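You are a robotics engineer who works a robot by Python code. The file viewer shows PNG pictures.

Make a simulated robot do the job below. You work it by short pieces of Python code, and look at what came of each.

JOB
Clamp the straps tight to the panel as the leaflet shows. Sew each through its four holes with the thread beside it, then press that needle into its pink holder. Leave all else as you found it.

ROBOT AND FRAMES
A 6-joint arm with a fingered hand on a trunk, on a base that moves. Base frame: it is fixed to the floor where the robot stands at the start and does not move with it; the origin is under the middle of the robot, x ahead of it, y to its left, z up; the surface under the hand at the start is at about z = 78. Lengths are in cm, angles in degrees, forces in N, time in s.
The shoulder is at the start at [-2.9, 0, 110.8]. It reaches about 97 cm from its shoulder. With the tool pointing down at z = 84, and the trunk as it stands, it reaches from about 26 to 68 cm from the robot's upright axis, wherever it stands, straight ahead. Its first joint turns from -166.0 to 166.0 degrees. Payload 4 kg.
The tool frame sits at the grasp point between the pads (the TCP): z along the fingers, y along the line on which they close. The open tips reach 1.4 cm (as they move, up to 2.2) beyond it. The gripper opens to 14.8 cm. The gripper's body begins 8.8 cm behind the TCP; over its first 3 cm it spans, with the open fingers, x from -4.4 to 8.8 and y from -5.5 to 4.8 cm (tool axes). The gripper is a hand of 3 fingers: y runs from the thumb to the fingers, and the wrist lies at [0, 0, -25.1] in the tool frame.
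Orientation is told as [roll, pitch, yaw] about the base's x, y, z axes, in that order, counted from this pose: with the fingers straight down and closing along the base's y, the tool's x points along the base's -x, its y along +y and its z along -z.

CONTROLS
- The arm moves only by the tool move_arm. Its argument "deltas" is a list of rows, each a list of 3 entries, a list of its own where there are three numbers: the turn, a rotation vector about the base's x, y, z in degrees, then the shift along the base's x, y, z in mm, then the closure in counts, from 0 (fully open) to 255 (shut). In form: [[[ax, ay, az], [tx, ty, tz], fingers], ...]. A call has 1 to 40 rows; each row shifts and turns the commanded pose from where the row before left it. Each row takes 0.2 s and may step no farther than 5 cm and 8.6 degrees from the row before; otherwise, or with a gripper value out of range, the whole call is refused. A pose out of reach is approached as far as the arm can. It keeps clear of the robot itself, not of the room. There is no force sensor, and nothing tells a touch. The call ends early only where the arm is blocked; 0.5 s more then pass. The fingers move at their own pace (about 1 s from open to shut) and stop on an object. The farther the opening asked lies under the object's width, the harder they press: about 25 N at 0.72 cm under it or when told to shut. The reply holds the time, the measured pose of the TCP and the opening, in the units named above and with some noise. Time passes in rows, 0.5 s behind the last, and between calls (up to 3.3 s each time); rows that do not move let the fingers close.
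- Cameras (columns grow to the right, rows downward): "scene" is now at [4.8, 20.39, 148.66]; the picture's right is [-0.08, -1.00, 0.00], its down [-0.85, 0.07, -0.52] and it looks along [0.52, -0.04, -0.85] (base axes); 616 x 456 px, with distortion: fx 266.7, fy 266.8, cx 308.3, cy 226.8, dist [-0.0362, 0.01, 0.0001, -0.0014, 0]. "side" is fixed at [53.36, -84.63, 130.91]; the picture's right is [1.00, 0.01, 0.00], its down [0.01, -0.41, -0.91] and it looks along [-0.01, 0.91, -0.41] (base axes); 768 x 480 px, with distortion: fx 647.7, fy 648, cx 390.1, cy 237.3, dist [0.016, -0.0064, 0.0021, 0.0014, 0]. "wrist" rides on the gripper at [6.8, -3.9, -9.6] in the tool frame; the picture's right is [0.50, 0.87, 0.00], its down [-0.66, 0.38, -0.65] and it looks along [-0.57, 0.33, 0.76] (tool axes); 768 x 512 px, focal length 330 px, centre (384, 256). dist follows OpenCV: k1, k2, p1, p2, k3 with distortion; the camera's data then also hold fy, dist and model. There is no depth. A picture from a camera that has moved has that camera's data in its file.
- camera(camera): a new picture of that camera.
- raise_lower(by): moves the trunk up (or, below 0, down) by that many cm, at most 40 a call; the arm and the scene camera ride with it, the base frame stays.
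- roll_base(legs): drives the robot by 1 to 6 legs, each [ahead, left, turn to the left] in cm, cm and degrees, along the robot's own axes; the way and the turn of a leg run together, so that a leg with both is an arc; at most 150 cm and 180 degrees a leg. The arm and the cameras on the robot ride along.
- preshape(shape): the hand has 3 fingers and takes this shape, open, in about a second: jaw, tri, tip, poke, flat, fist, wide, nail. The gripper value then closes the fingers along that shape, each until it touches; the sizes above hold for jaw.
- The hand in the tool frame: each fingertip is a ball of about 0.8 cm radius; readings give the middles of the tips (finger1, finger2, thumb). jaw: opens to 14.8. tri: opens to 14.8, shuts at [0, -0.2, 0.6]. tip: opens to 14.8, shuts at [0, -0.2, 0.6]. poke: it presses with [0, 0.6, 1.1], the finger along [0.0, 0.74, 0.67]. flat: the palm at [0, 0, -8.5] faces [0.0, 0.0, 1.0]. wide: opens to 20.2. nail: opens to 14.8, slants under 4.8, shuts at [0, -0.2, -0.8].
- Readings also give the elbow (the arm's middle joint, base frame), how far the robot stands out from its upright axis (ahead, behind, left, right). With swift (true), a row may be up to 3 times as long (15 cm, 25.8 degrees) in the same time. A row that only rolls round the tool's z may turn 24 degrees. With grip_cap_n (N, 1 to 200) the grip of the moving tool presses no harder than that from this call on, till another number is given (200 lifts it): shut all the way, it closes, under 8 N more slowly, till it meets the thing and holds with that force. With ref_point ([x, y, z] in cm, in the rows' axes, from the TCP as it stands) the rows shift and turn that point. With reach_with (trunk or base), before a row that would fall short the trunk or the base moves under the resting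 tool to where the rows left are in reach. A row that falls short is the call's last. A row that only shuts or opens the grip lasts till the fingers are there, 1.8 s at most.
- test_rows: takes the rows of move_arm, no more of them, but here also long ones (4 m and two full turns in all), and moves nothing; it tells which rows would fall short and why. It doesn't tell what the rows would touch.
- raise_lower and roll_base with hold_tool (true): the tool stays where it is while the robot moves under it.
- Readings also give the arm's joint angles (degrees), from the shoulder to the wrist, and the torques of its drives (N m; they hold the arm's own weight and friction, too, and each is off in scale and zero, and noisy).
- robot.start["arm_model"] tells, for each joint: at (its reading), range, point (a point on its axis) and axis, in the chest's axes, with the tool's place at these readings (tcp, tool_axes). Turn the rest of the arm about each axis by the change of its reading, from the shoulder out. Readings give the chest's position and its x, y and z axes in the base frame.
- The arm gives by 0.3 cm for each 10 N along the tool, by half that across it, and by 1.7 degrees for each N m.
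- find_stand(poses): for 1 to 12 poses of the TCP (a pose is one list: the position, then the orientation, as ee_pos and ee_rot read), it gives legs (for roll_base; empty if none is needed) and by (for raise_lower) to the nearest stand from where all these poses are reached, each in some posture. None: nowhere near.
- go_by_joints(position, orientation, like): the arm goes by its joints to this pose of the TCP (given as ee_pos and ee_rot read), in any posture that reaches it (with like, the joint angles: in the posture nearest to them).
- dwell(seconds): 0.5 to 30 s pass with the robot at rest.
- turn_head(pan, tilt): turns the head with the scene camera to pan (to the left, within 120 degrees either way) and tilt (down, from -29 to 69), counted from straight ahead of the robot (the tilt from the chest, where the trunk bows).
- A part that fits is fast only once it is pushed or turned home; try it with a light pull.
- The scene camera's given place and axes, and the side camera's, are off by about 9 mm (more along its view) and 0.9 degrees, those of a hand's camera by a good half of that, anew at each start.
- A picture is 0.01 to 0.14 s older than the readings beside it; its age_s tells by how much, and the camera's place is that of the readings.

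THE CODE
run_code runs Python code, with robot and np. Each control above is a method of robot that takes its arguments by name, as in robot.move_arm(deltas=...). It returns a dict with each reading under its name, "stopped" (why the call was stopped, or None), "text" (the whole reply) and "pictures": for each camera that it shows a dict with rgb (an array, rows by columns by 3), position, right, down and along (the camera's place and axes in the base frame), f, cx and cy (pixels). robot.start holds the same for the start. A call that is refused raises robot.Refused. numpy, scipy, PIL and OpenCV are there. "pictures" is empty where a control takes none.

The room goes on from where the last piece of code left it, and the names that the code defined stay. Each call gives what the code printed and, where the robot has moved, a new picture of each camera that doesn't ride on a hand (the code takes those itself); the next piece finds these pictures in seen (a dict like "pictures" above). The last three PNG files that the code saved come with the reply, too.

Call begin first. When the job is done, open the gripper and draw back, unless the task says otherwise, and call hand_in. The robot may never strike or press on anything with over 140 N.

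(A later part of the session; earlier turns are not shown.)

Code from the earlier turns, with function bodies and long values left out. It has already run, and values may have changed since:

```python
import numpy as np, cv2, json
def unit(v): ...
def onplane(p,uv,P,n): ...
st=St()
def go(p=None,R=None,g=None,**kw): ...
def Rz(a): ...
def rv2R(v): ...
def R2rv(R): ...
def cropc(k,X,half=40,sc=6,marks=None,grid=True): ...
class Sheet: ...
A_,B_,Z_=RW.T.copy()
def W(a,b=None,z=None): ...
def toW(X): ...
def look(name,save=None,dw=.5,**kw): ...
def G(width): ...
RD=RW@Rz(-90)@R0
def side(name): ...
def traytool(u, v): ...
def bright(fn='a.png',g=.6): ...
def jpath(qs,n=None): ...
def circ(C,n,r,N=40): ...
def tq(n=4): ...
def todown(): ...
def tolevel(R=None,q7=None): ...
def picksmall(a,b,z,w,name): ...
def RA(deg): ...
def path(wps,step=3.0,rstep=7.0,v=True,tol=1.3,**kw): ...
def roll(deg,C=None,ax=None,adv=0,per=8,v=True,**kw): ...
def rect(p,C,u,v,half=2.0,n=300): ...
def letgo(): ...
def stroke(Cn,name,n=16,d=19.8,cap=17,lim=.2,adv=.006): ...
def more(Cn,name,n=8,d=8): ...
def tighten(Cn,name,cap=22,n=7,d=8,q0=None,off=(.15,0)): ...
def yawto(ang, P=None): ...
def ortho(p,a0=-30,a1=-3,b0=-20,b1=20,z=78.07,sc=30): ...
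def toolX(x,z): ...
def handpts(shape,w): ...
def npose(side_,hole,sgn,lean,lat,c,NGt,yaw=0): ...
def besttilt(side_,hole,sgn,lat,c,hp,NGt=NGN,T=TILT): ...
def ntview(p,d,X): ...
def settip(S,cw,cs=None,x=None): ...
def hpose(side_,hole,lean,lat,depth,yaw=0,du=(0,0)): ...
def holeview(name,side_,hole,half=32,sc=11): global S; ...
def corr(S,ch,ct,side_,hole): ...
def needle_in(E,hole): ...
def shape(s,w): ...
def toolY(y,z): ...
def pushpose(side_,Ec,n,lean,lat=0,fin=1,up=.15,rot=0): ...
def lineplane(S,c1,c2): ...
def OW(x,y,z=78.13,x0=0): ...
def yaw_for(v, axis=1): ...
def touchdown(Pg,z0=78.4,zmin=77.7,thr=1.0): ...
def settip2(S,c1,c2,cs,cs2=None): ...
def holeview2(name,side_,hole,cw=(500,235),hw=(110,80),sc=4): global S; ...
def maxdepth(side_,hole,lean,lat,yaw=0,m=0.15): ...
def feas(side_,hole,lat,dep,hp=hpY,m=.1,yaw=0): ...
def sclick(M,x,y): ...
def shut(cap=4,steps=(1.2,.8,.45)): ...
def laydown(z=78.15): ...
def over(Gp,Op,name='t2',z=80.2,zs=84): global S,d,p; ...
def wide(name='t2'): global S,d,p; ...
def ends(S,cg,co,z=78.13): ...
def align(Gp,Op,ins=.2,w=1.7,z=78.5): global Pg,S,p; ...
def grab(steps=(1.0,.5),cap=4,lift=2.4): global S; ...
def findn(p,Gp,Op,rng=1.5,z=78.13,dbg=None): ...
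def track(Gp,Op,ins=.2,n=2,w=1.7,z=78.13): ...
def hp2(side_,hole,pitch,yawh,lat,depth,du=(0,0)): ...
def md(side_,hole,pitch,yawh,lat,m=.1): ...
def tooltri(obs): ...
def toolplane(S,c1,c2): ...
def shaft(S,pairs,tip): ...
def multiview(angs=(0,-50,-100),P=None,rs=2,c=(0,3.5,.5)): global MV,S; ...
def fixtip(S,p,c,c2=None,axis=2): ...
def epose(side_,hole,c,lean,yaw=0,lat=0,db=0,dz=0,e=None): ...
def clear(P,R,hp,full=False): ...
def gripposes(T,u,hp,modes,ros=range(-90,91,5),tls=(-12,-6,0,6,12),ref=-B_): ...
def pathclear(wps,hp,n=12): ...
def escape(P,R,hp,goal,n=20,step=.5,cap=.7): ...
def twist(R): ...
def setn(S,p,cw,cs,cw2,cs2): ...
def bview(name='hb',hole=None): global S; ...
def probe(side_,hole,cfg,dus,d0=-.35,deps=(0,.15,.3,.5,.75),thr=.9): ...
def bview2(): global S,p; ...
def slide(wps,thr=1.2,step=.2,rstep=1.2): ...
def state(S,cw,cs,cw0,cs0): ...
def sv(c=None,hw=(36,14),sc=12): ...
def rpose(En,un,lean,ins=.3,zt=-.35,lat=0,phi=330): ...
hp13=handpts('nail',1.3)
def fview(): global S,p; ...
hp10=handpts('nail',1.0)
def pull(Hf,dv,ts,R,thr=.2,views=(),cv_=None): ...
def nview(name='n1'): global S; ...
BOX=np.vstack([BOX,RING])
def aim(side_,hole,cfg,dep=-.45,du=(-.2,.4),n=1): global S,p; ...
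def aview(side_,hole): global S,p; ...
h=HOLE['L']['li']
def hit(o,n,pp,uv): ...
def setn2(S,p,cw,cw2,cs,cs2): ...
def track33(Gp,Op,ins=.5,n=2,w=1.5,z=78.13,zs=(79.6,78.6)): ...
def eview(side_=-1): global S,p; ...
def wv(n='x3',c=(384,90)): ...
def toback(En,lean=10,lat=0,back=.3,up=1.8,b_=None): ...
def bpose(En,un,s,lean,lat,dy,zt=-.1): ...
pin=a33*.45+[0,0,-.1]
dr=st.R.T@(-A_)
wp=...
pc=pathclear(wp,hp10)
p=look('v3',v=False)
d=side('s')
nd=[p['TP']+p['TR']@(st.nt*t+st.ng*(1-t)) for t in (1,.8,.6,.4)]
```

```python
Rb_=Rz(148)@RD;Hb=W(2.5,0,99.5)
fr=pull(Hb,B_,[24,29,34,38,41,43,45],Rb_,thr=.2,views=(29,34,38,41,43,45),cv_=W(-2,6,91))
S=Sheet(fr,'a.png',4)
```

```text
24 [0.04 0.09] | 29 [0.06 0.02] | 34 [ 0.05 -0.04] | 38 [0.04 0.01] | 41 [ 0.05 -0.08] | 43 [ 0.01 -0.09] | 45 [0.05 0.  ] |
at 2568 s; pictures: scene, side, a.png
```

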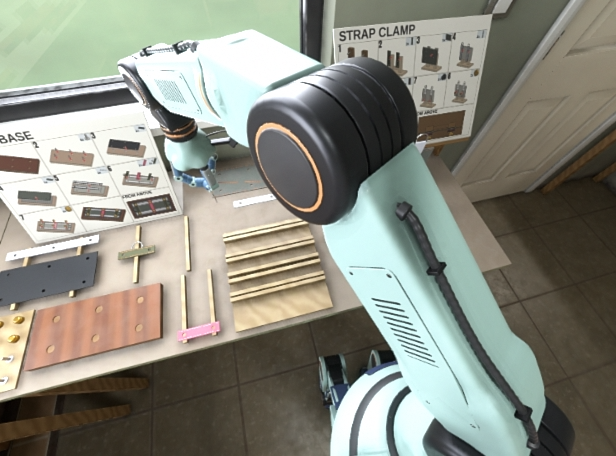

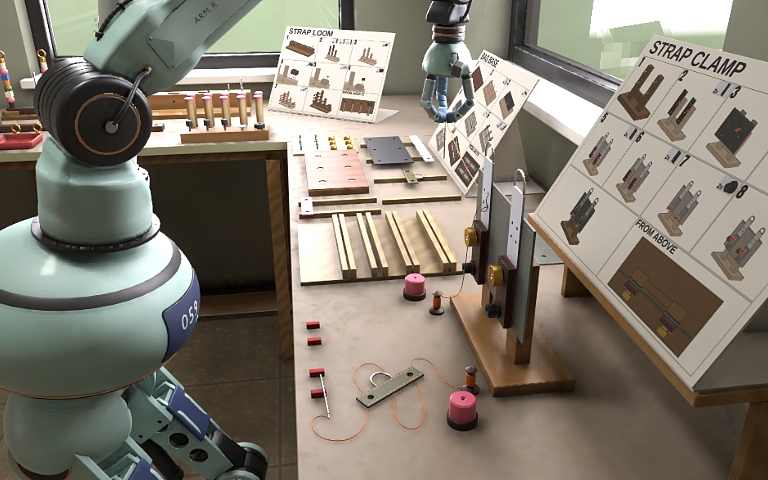

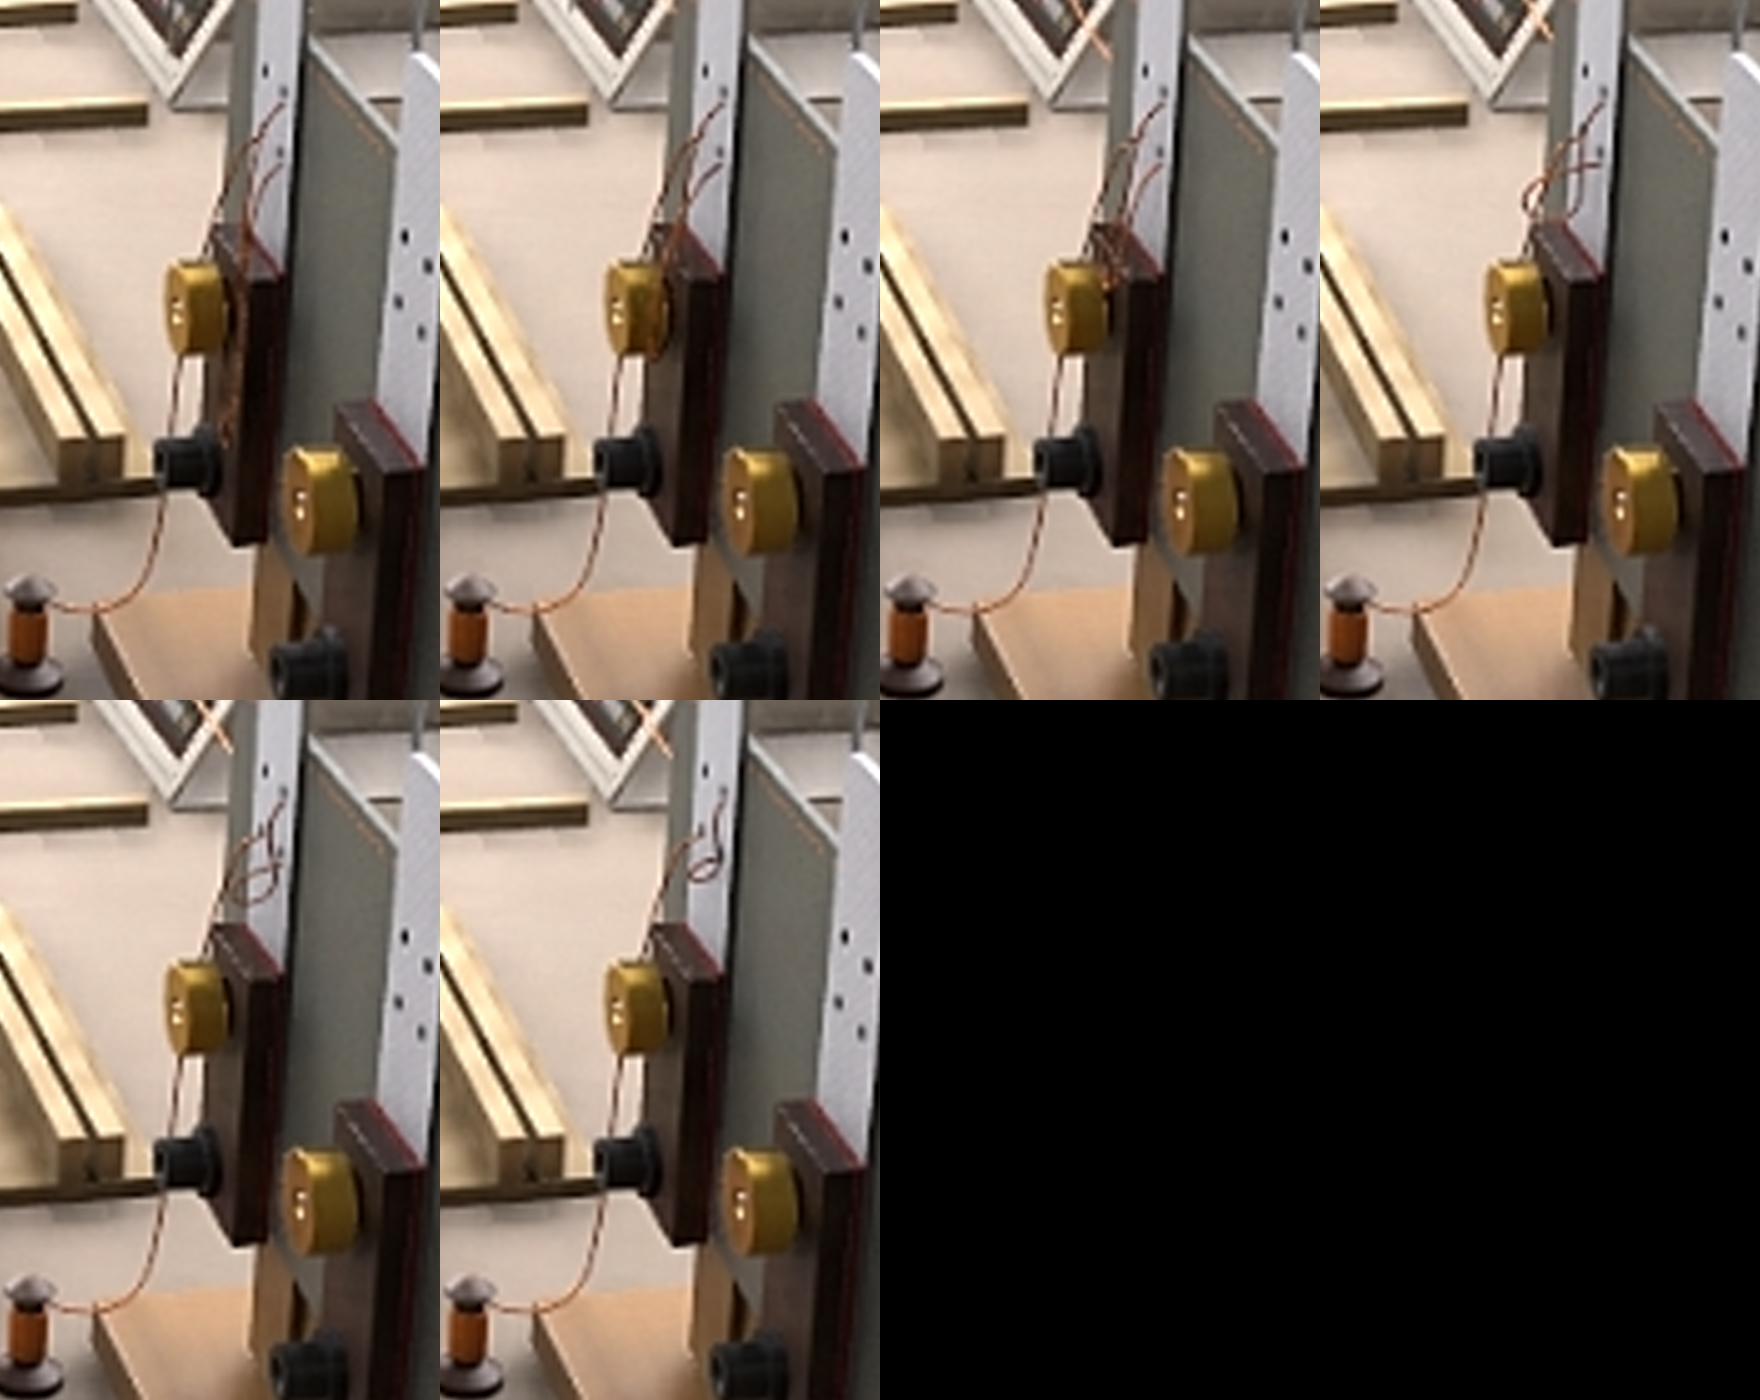

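```python
fr=[];t0=tq(1)
for b_ in (46,47,48,49):
    go(Hb+B_*b_,Rb_,step=.5,v=False);t=tq(1)-t0;print(b_,np.round(t[4:6],2));d=side('s')
    fr.append(cropc(d,W(-1.3,6,98),(15,20),14));fr.append(cropc(d,W(-4,9,84),(30,40),7))
    if np.hypot(t[4],t[5])>.25: break
S=Sheet(fr[0::2]+fr[1::2],'a.png',len(fr)//2)
```

```text
46 [ 0.   -0.09]
47 [-0.01 -0.05]
48 [ 0.05 -0.05]
49 [ 0.   -0.05]
at 2574 s; pictures: scene, side, a.png
```

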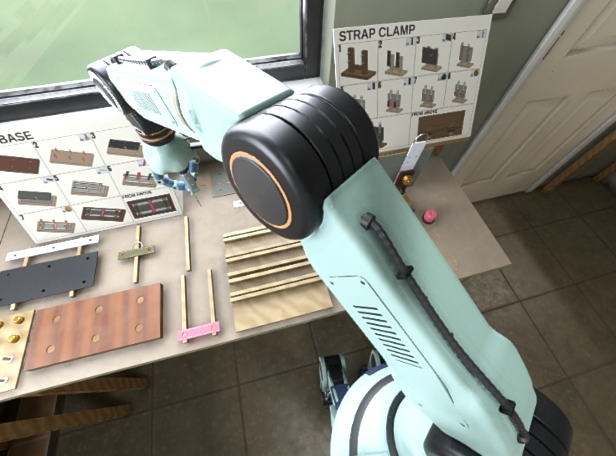

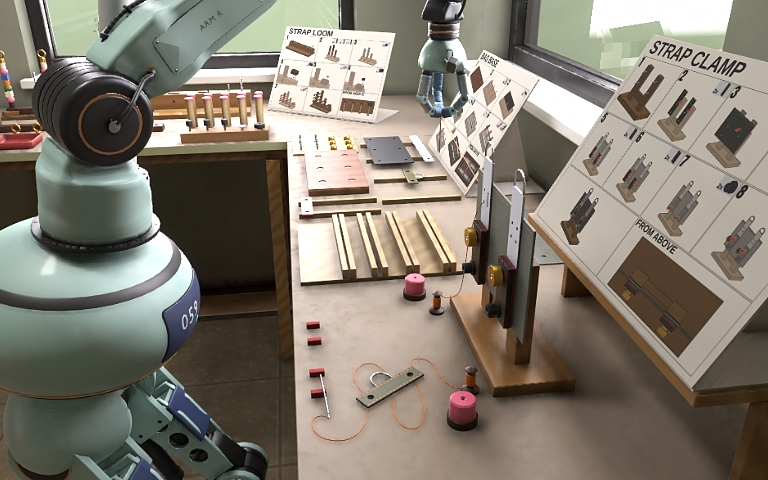

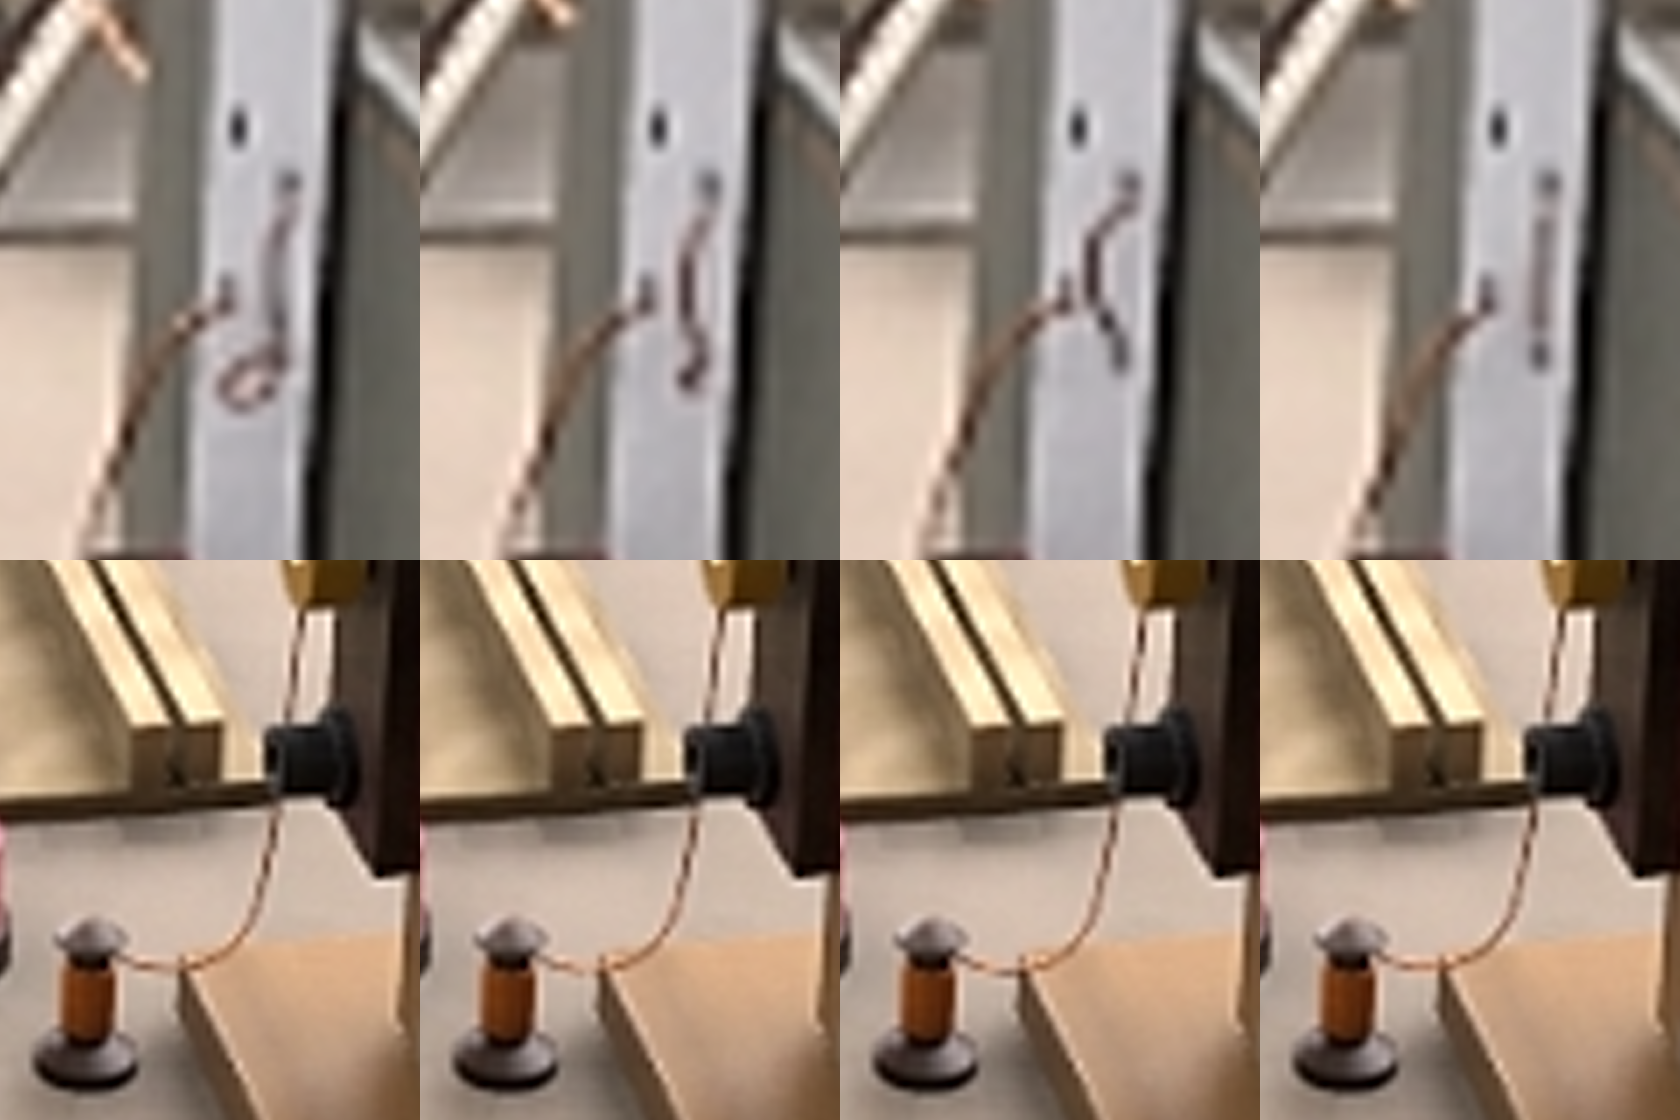

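```python
go(Hb+B_*50.2,Rb_,step=.4,v=False);d=side('s');f1=cropc(d,W(-3,8,90),(40,70),6)
go(W(2.5,24,99.5),Rb_,step=1.5,v=False);p=look('m1',v=False)
S=Sheet([f1],'b.png');Sx=Sheet([cropc(p,(384,256),(384,256),1.5,marks=[W(a_,b_,78) for a_ in range(-10,21,5) for b_ in range(10,41,5)])],'a.png')
```

```text
at 2580 s; pictures: scene, side, b.png, a.png
```

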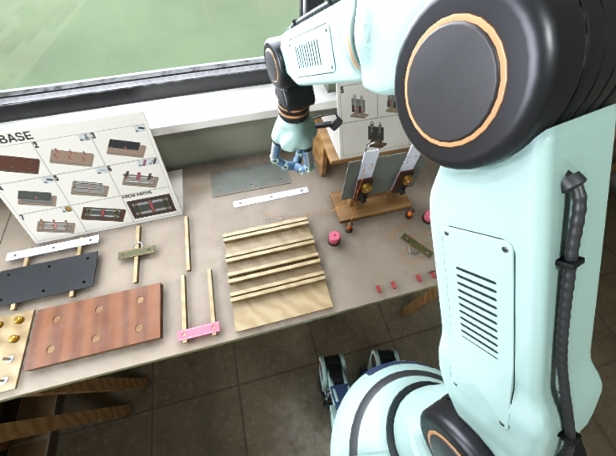

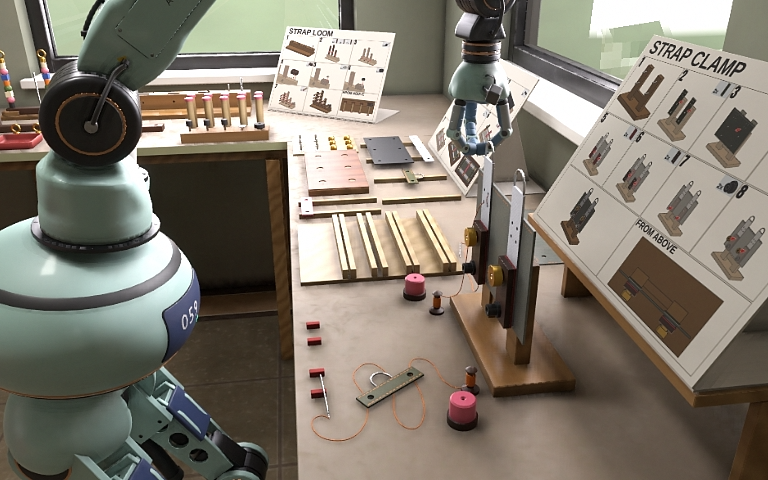

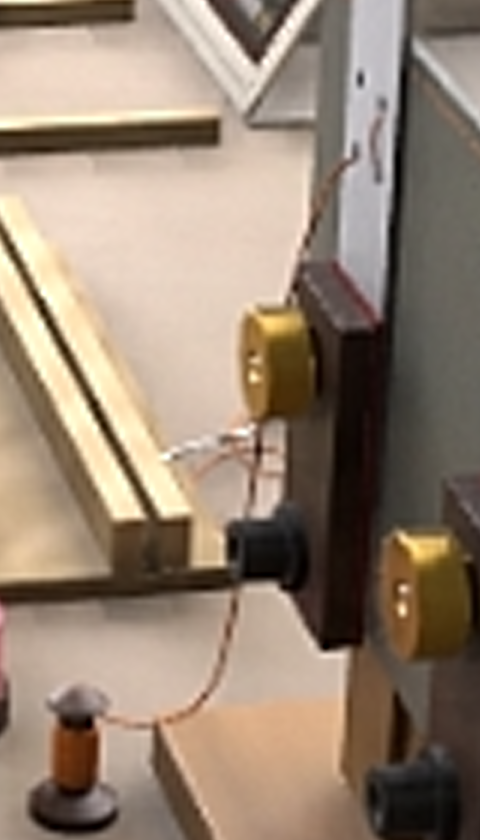

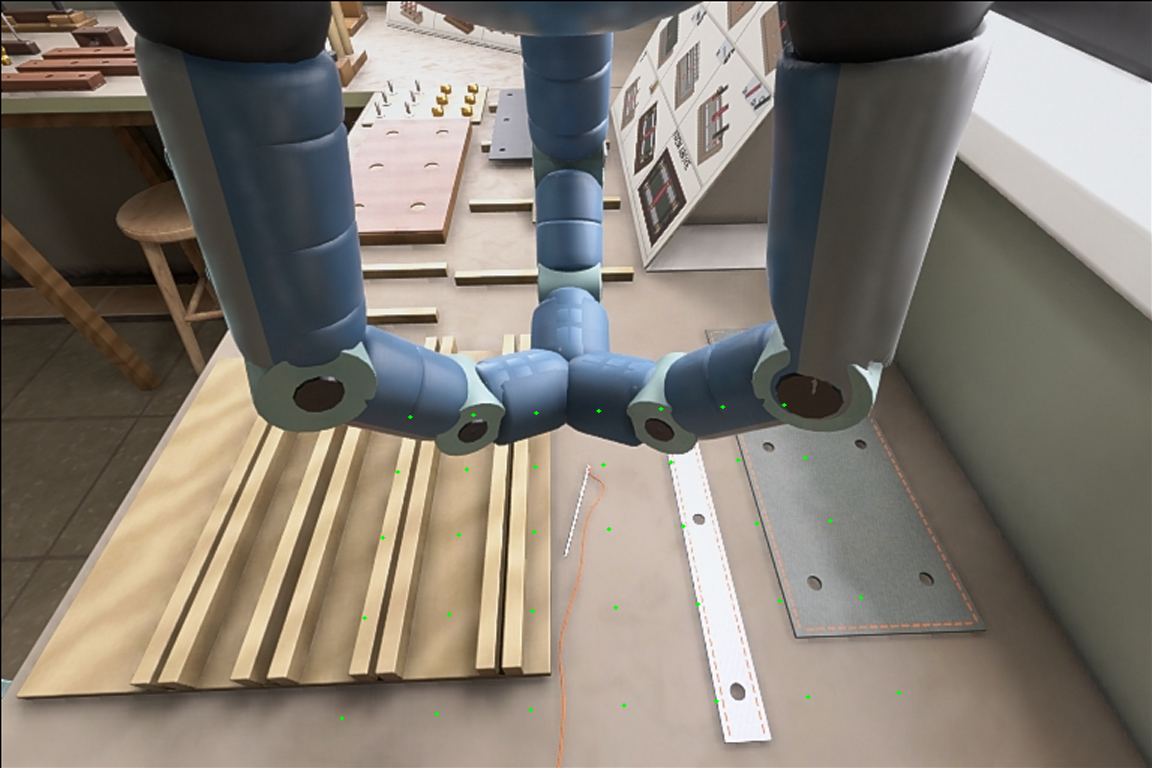

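```python
Gp,Op=ends(Sx,(566,556),(589,466))
print('plate edge',toW(onplane(*Sx(551,560),W(0,0,78.5),Z_)),'rail top',toW(onplane(*Sx(525,560),W(0,0,80.5),Z_)),'strap',toW(onplane(*Sx(681,520),W(0,0,78.3),Z_)))
v=unit(Op-Gp);Mid=(Gp+Op)/2;yw=yaw_for(v)+90;print(yw)
go(np.r_[Mid[:2],92],Rz(yw)@RD,G(1.4),v=False);go(np.r_[(Mid+A_*.5+B_*2)[:2],83.5],v=False)
p=look('m2',v=False);print(st.last['joint angles'])
S=Sheet([cropc(p,(384,190),(240,160),3,marks=[Gp,Op])],'a.png')
```

```text
grip end [ 2.11 28.2  78.13] other [ 3.96 34.82 78.13] len 6.87
plate edge [ 1.16 27.84 78.5 ] rail top [-0.29 27.12 80.5 ] strap [ 9.88 30.28 78.3 ]
164.41096063482098
[-29.2, 46.0, 0.0, 80.5, -5.6, 46.2, -141.4]
at 2587 s; pictures: scene, side, a.png
```

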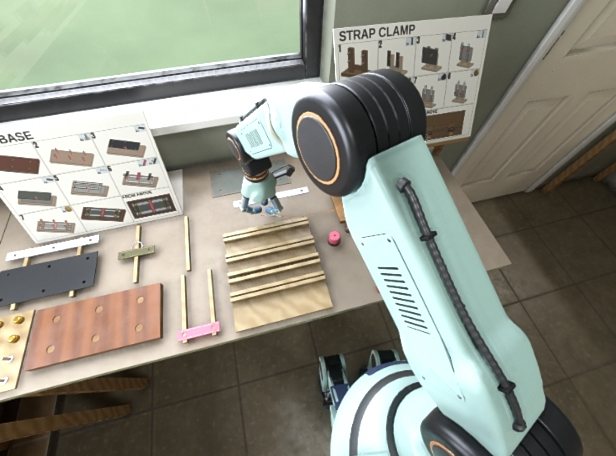

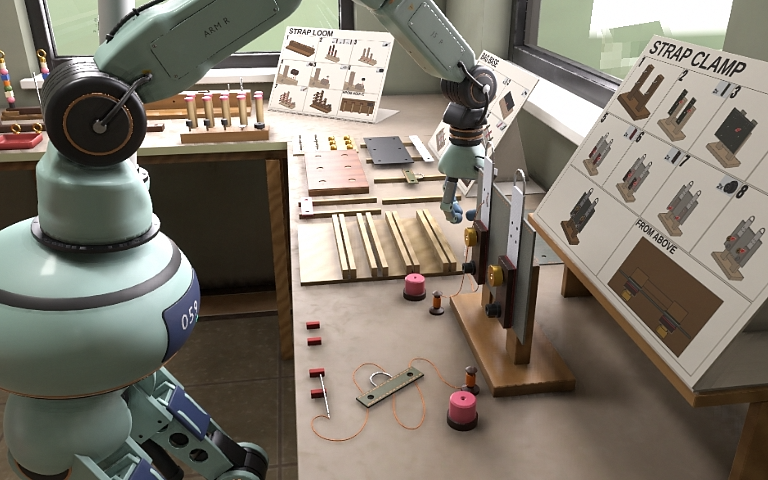

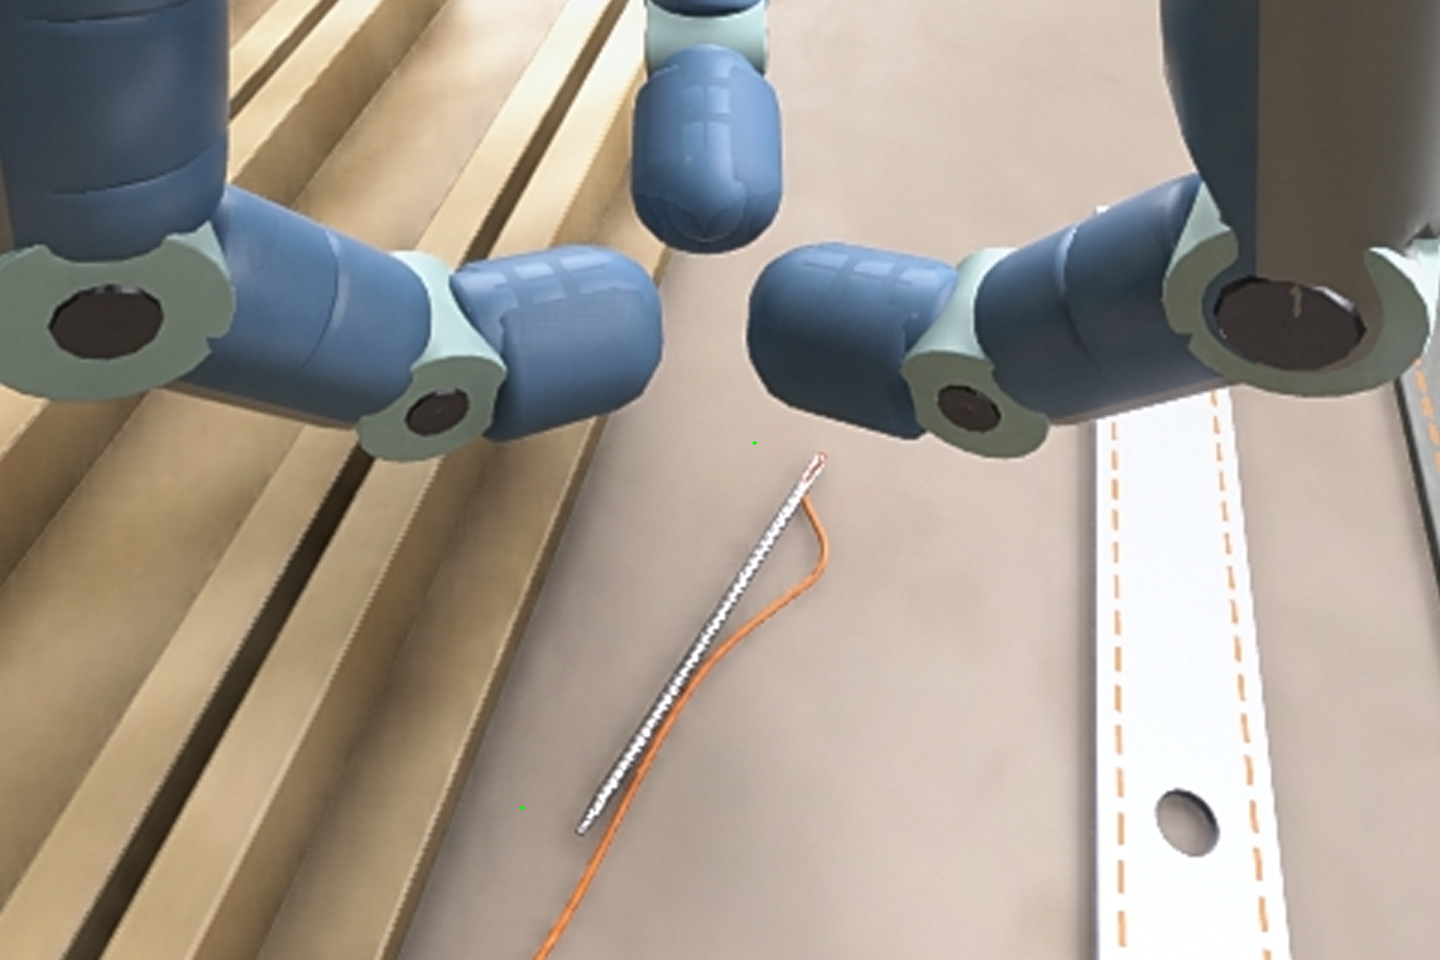

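```python
Gp,Op=ends(S,(822,455),(580,832))
BOX0=BOX.copy();BOX=np.vstack([BOX0,[[-26,1.2,21,46,78,78.55],[-25,-.25,21,46,78,80.55],[9.7,12.3,18,40,78,78.35]]])
v=unit(Op-Gp);print(clear(np.r_[(Gp+v*.5)[:2],78.1],Rz(yaw_for(v)-120)@RD,hp13[hp13[:,2]<-1.1],True),yaw_for(v)-120)
go(np.r_[(Gp+v*.5)[:2],82],Rz(yaw_for(v)-120)@RD,v=False)
Gp,Op=track33(Gp,Op,ins=.6,w=1.4)
p=look('t3');S=Sheet([cropc(p,(384,130),(220,160),3,marks=[Gp,Op,p['TP']*[1,1,0]+[0,0,78.13]])],'a.png')
```

```text
grip end [ 5.19 34.86 78.13] other [ 3.01 28.11 78.13] len 7.09
(np.float64(0.03), array([ 4.24,  2.45, -3.12,  0.8 ]), array([-25.  ,  -0.25,  21.  ,  46.  ,  78.  ,  80.55]), np.float64(14.92), array([  7.3,  -4.3, -10.8,   2. ])) -227.87087864377173
findn score 32 dt 0.83 0.53
findn score 30 dt 0.20 0.13
loc n 0 corr [0. 0. 0. 0. 0. 0.] tool W [ 5.94 33.94 78.82] vs cmd [-0.09 -0.17  0.22] [ 0.07  0.17 -0.05]
at 2596 s; pictures: scene, side, a.png
```

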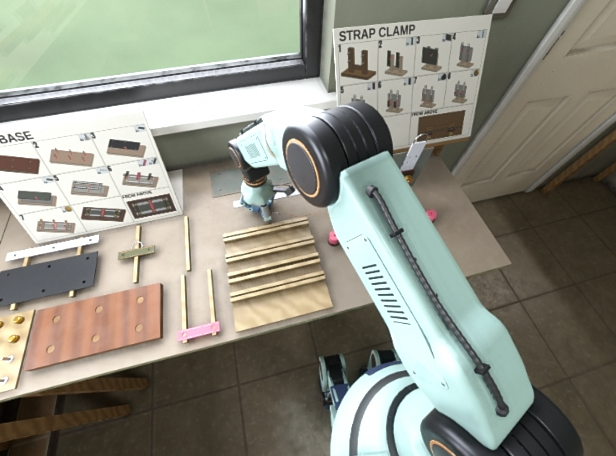

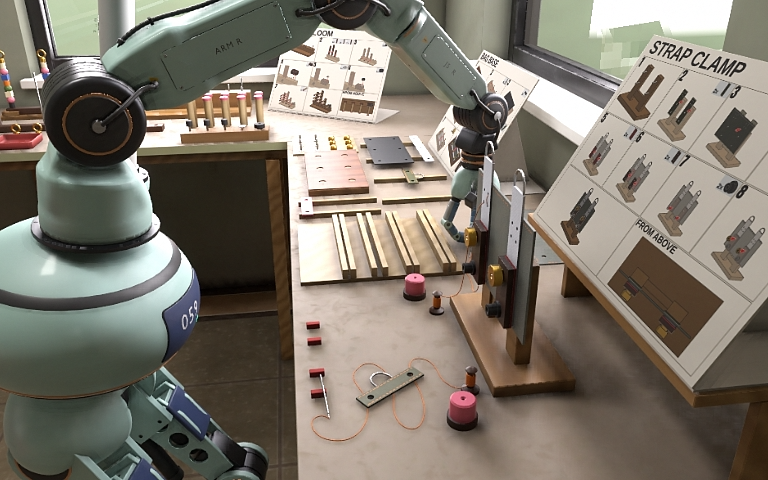

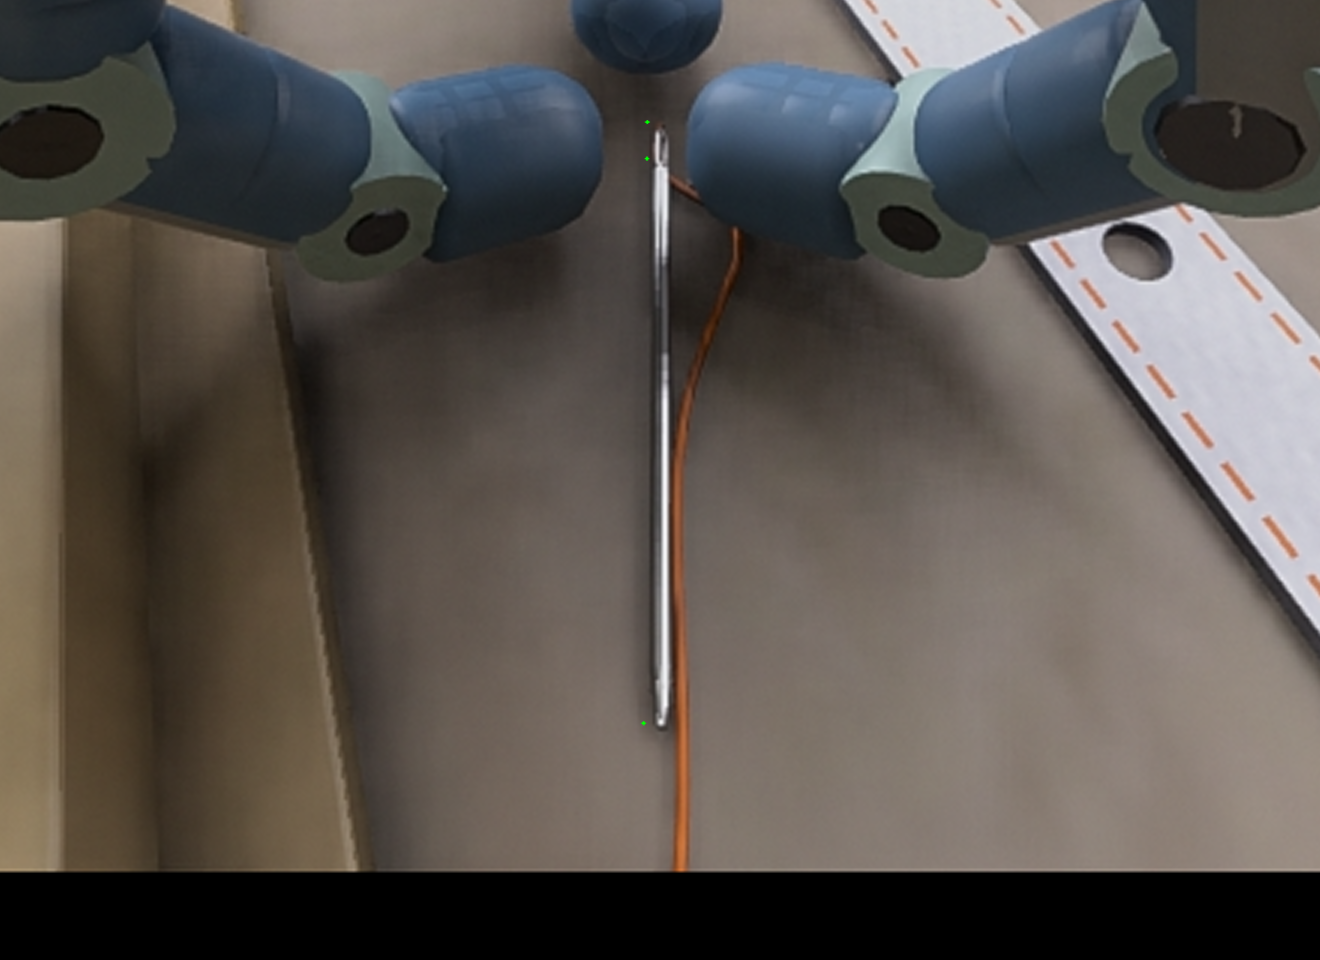

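```python
Gp,Op=track33(Gp,Op,ins=.65,w=1.4,n=1,zs=(78.3,))
v=unit(Op-Gp);n_=np.cross(Z_,v)
touchdown(st.p+n_*.2,z0=78.15,zmin=77.4);shut(5,())
go(st.p+Z_*1.0,step=.4,v=False);p2=look('t4',v=False)
go(st.p+Z_*2,step=.5,v=False);p3=look('t5',v=False);print(st.last['fingertips'])
S=Sheet([cropc(p2,(384,130),(146.67,146.67),2.4),cropc(p3,(384,130),(146.67,146.67),2.4)],'a.png',2)
```

```text
findn score 24 dt 0.73 0.37
down at 77.7 77.94 [-0.44  1.83 -0.3   1.49  0.02 -0.11 -0.02] [[1.3, 0.79, -0.8], [-1.32, 0.63, -0.83], [0.08, -1.5, -0.77]]
0.01 [[0.72, 0.31, -0.84], [-0.78, 0.48, -0.71], [-0.01, -0.76, -0.81]]
[[0.72, 0.31, -0.84], [-0.78, 0.48, -0.71], [-0.01, -0.76, -0.81]]
at 2612 s; pictures: scene, side, a.png
```

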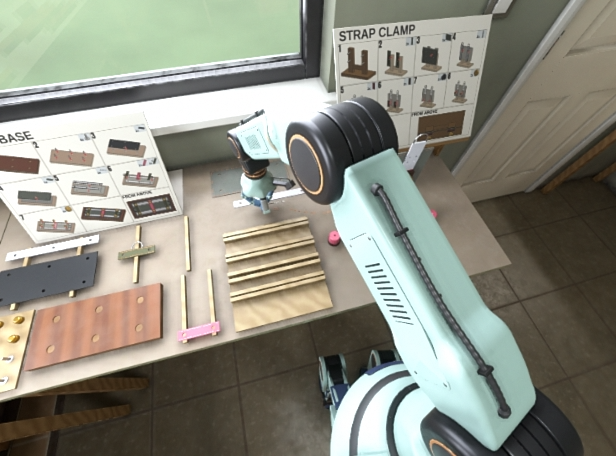

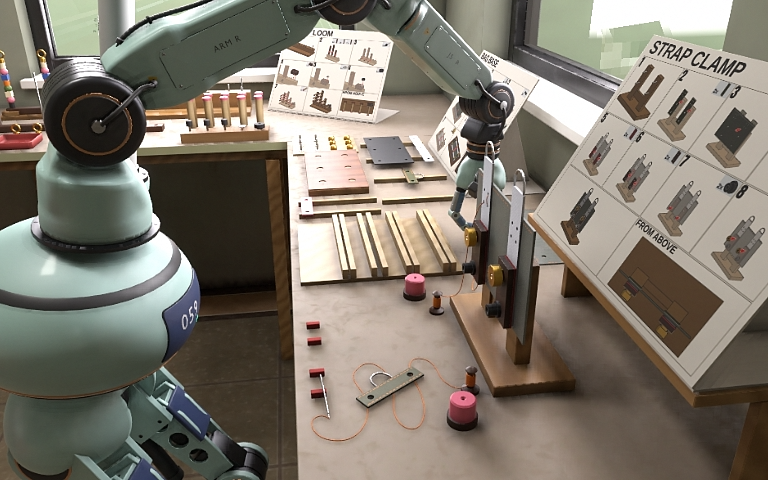

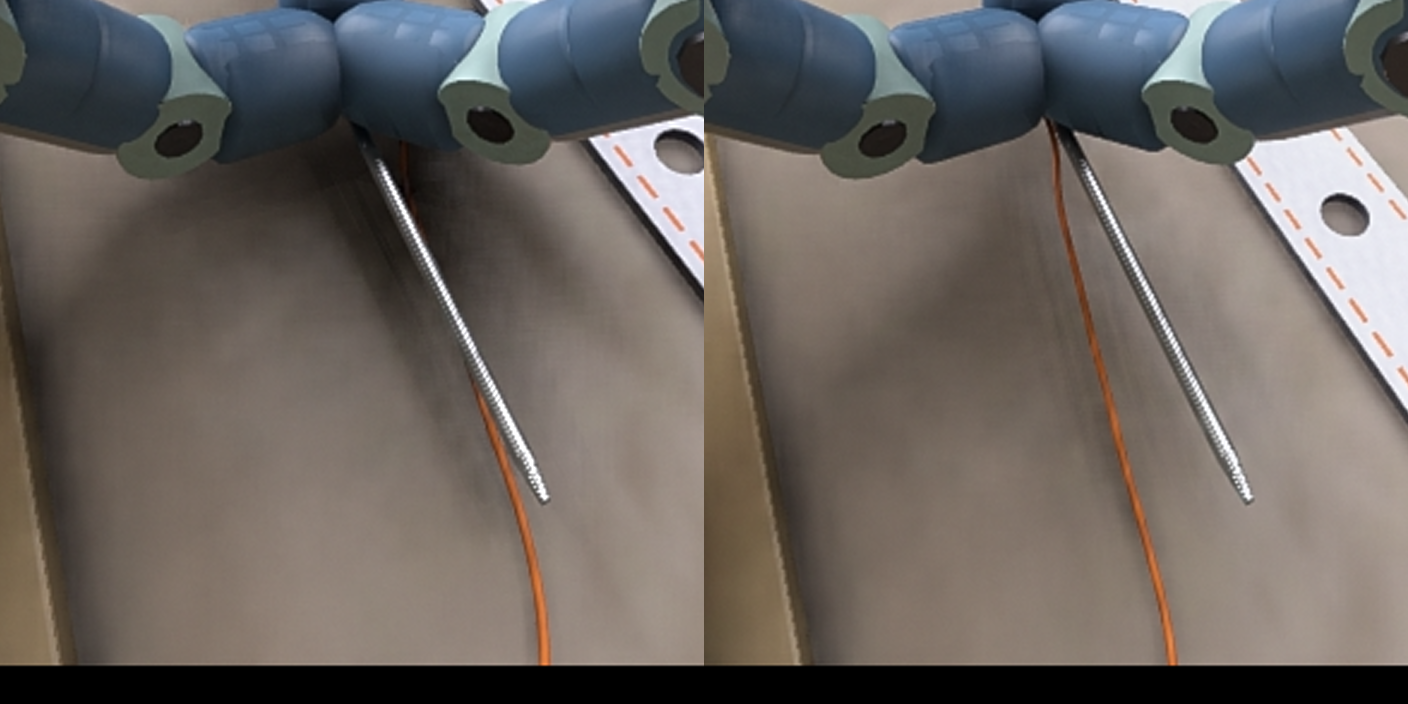

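```python
y0=np.degrees(R2rv(st.R@RD.T)[2]);print(y0,toW(st.p))
path([(W(6,31,84.5),Rz(y0)@RD),(W(6,28,84.5),Rz(y0-60)@RD),(W(6,26,84.5),Rz(y0-120)@RD),(W(6,26,84),Rz(y0-180)@RD),(W(6,24,80),Rz(y0-180)@RD)],step=1,rstep=4,v=False)
p=look('t5',v=False);print(st.last['fingertips'],st.last['joint angles'])
S=Sheet([cropc(p,(384,200),(300,200),2,marks=[W(a_,b_,78) for a_ in (2,6,10) for b_ in (24,28,32)])],'a.png')
```

```text
126.25662753898008 [ 6.87 33.76 80.7 ]
[[0.72, 0.31, -0.84], [-0.86, 0.43, -0.72], [0.03, -0.52, -0.76]] [-19.7, 48.9, 0.0, 80.5, -4.6, 42.7, 66.9]
at 2625 s; pictures: scene, side, a.png
```

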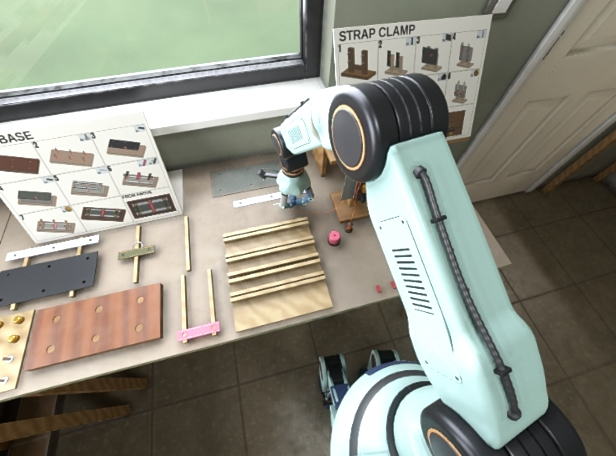

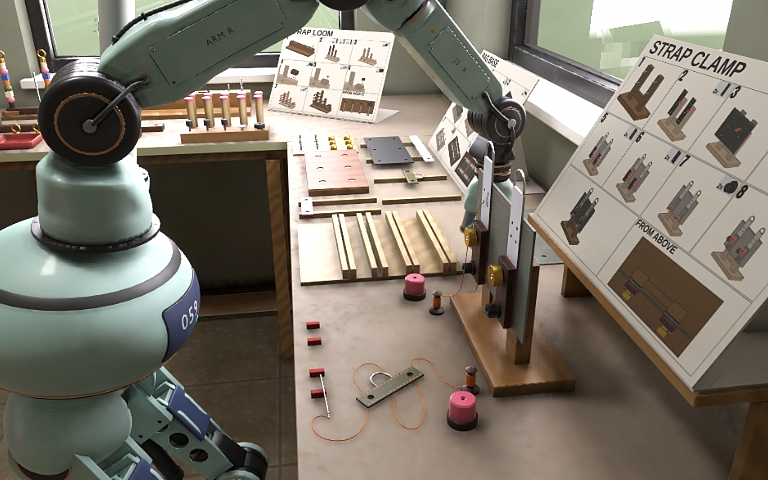

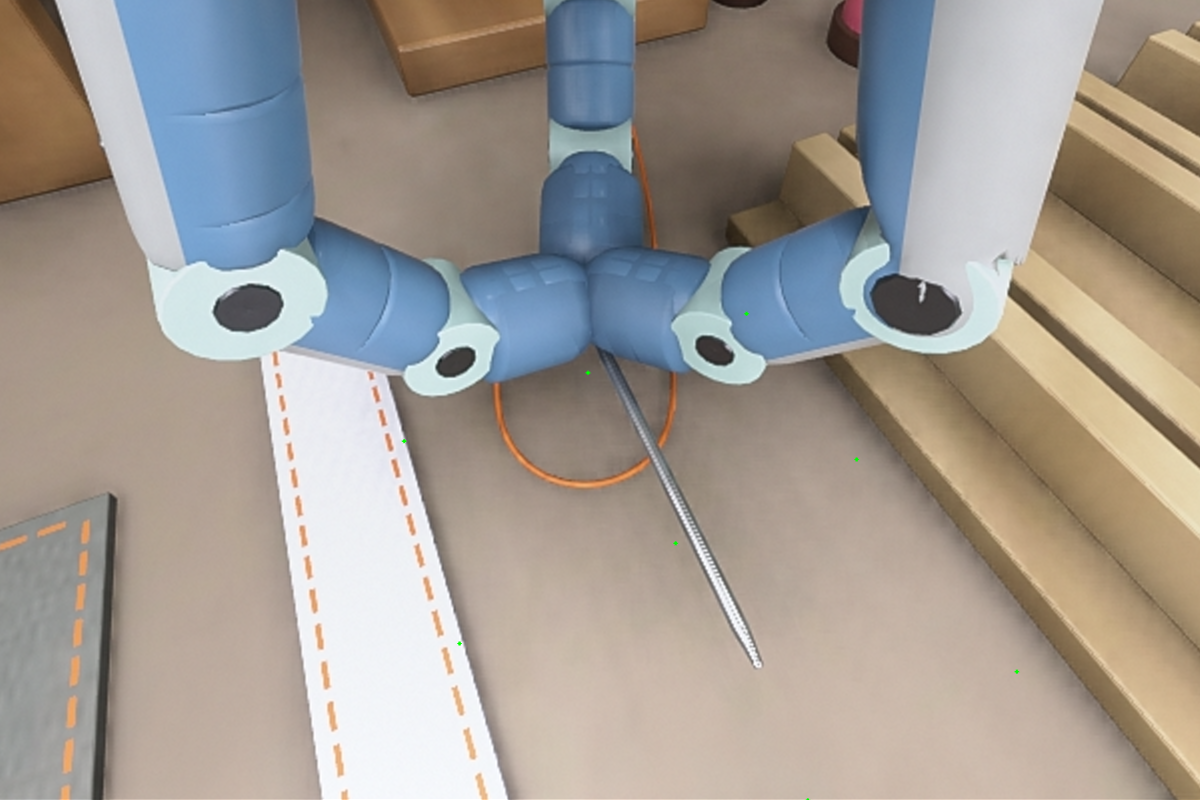

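```python
go(W(6,29,79.3),step=.8,v=False);go(W(6,29,78.1),step=.3,v=False)
go(g=G(.4),v=False);go(g=G(1.0),v=False);go(g=G(1.5),v=False);go(st.p+Z_*4,step=.8,v=False)
y1=y0-180
path([(W(6,32,84),Rz(y1+70)@RD),(W(6,34,84),Rz(y1+140)@RD),(W(6,36,82),Rz(150)@RD)],v=False)
p=look('t5',v=False);print(st.last['joint angles'])
S=Sheet([cropc(p,(384,180),(300,200),2.4)],'a.png')
```

```text
[-30.5, 52.1, 0.0, 70.8, -5.2, 50.1, -125.9]
at 2639 s; pictures: scene, side, a.png
```

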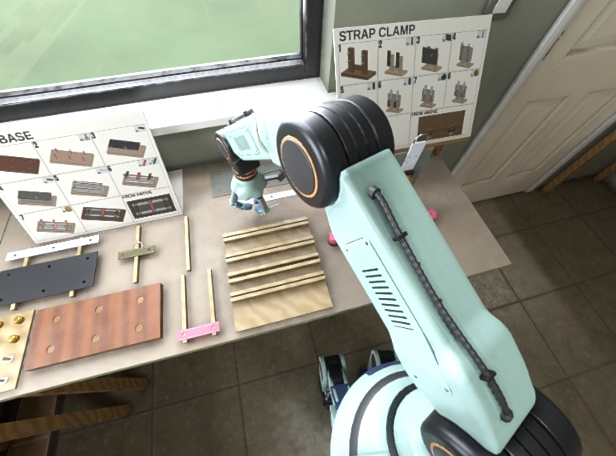

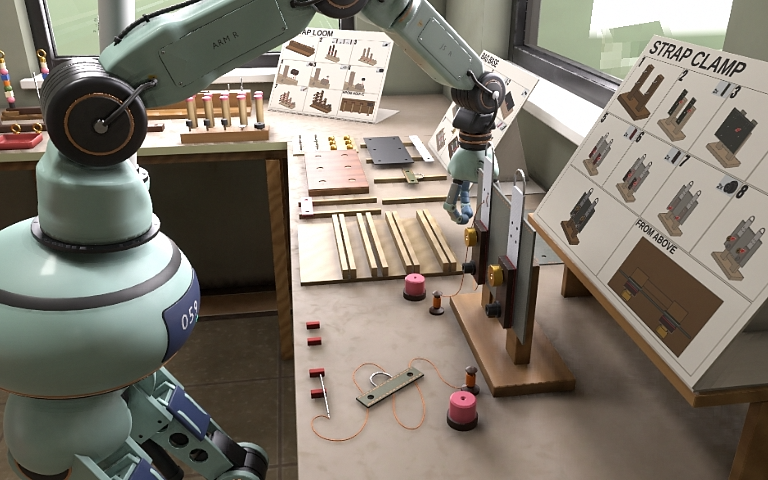

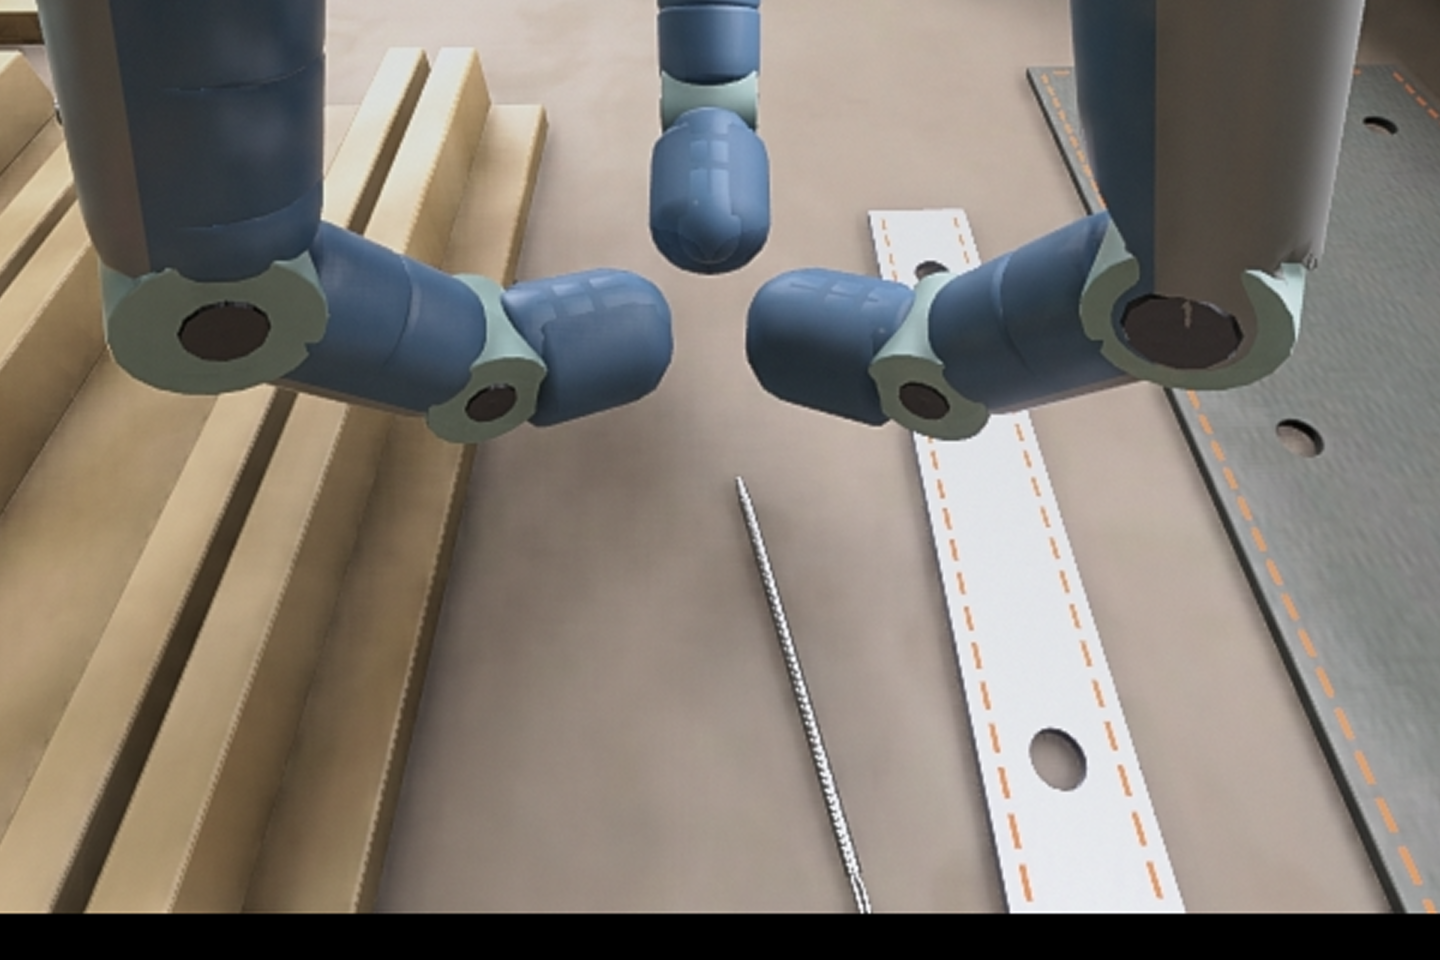

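```python
Gp,Op=ends(S,(739,477),(866,912));Op=Gp+unit(Op-Gp)*7.15
Gp,Op=track33(Gp,Op,ins=.5,w=1.4,n=3,zs=(79.6,78.4,78.3))
p=look('t3');S=Sheet([cropc(p,(384,130),(220,160),3,marks=[Gp,Op,p['TP']*[1,1,0]+[0,0,78.13]])],'a.png')
```

```text
grip end [ 6.42 35.1  78.13] other [ 8.02 28.45 78.13] len 6.84
findn score 34 dt -0.13 -0.20
findn score 32 dt -0.00 -0.00
findn score 31 dt 0.03 -0.00
loc n 0 corr [0. 0. 0. 0. 0. 0.] tool W [ 6.48 34.54 78.48] vs cmd [-0.07 -0.13  0.18] [ 0.12  0.32 -0.01]
at 2648 s; pictures: scene, side, a.png
```

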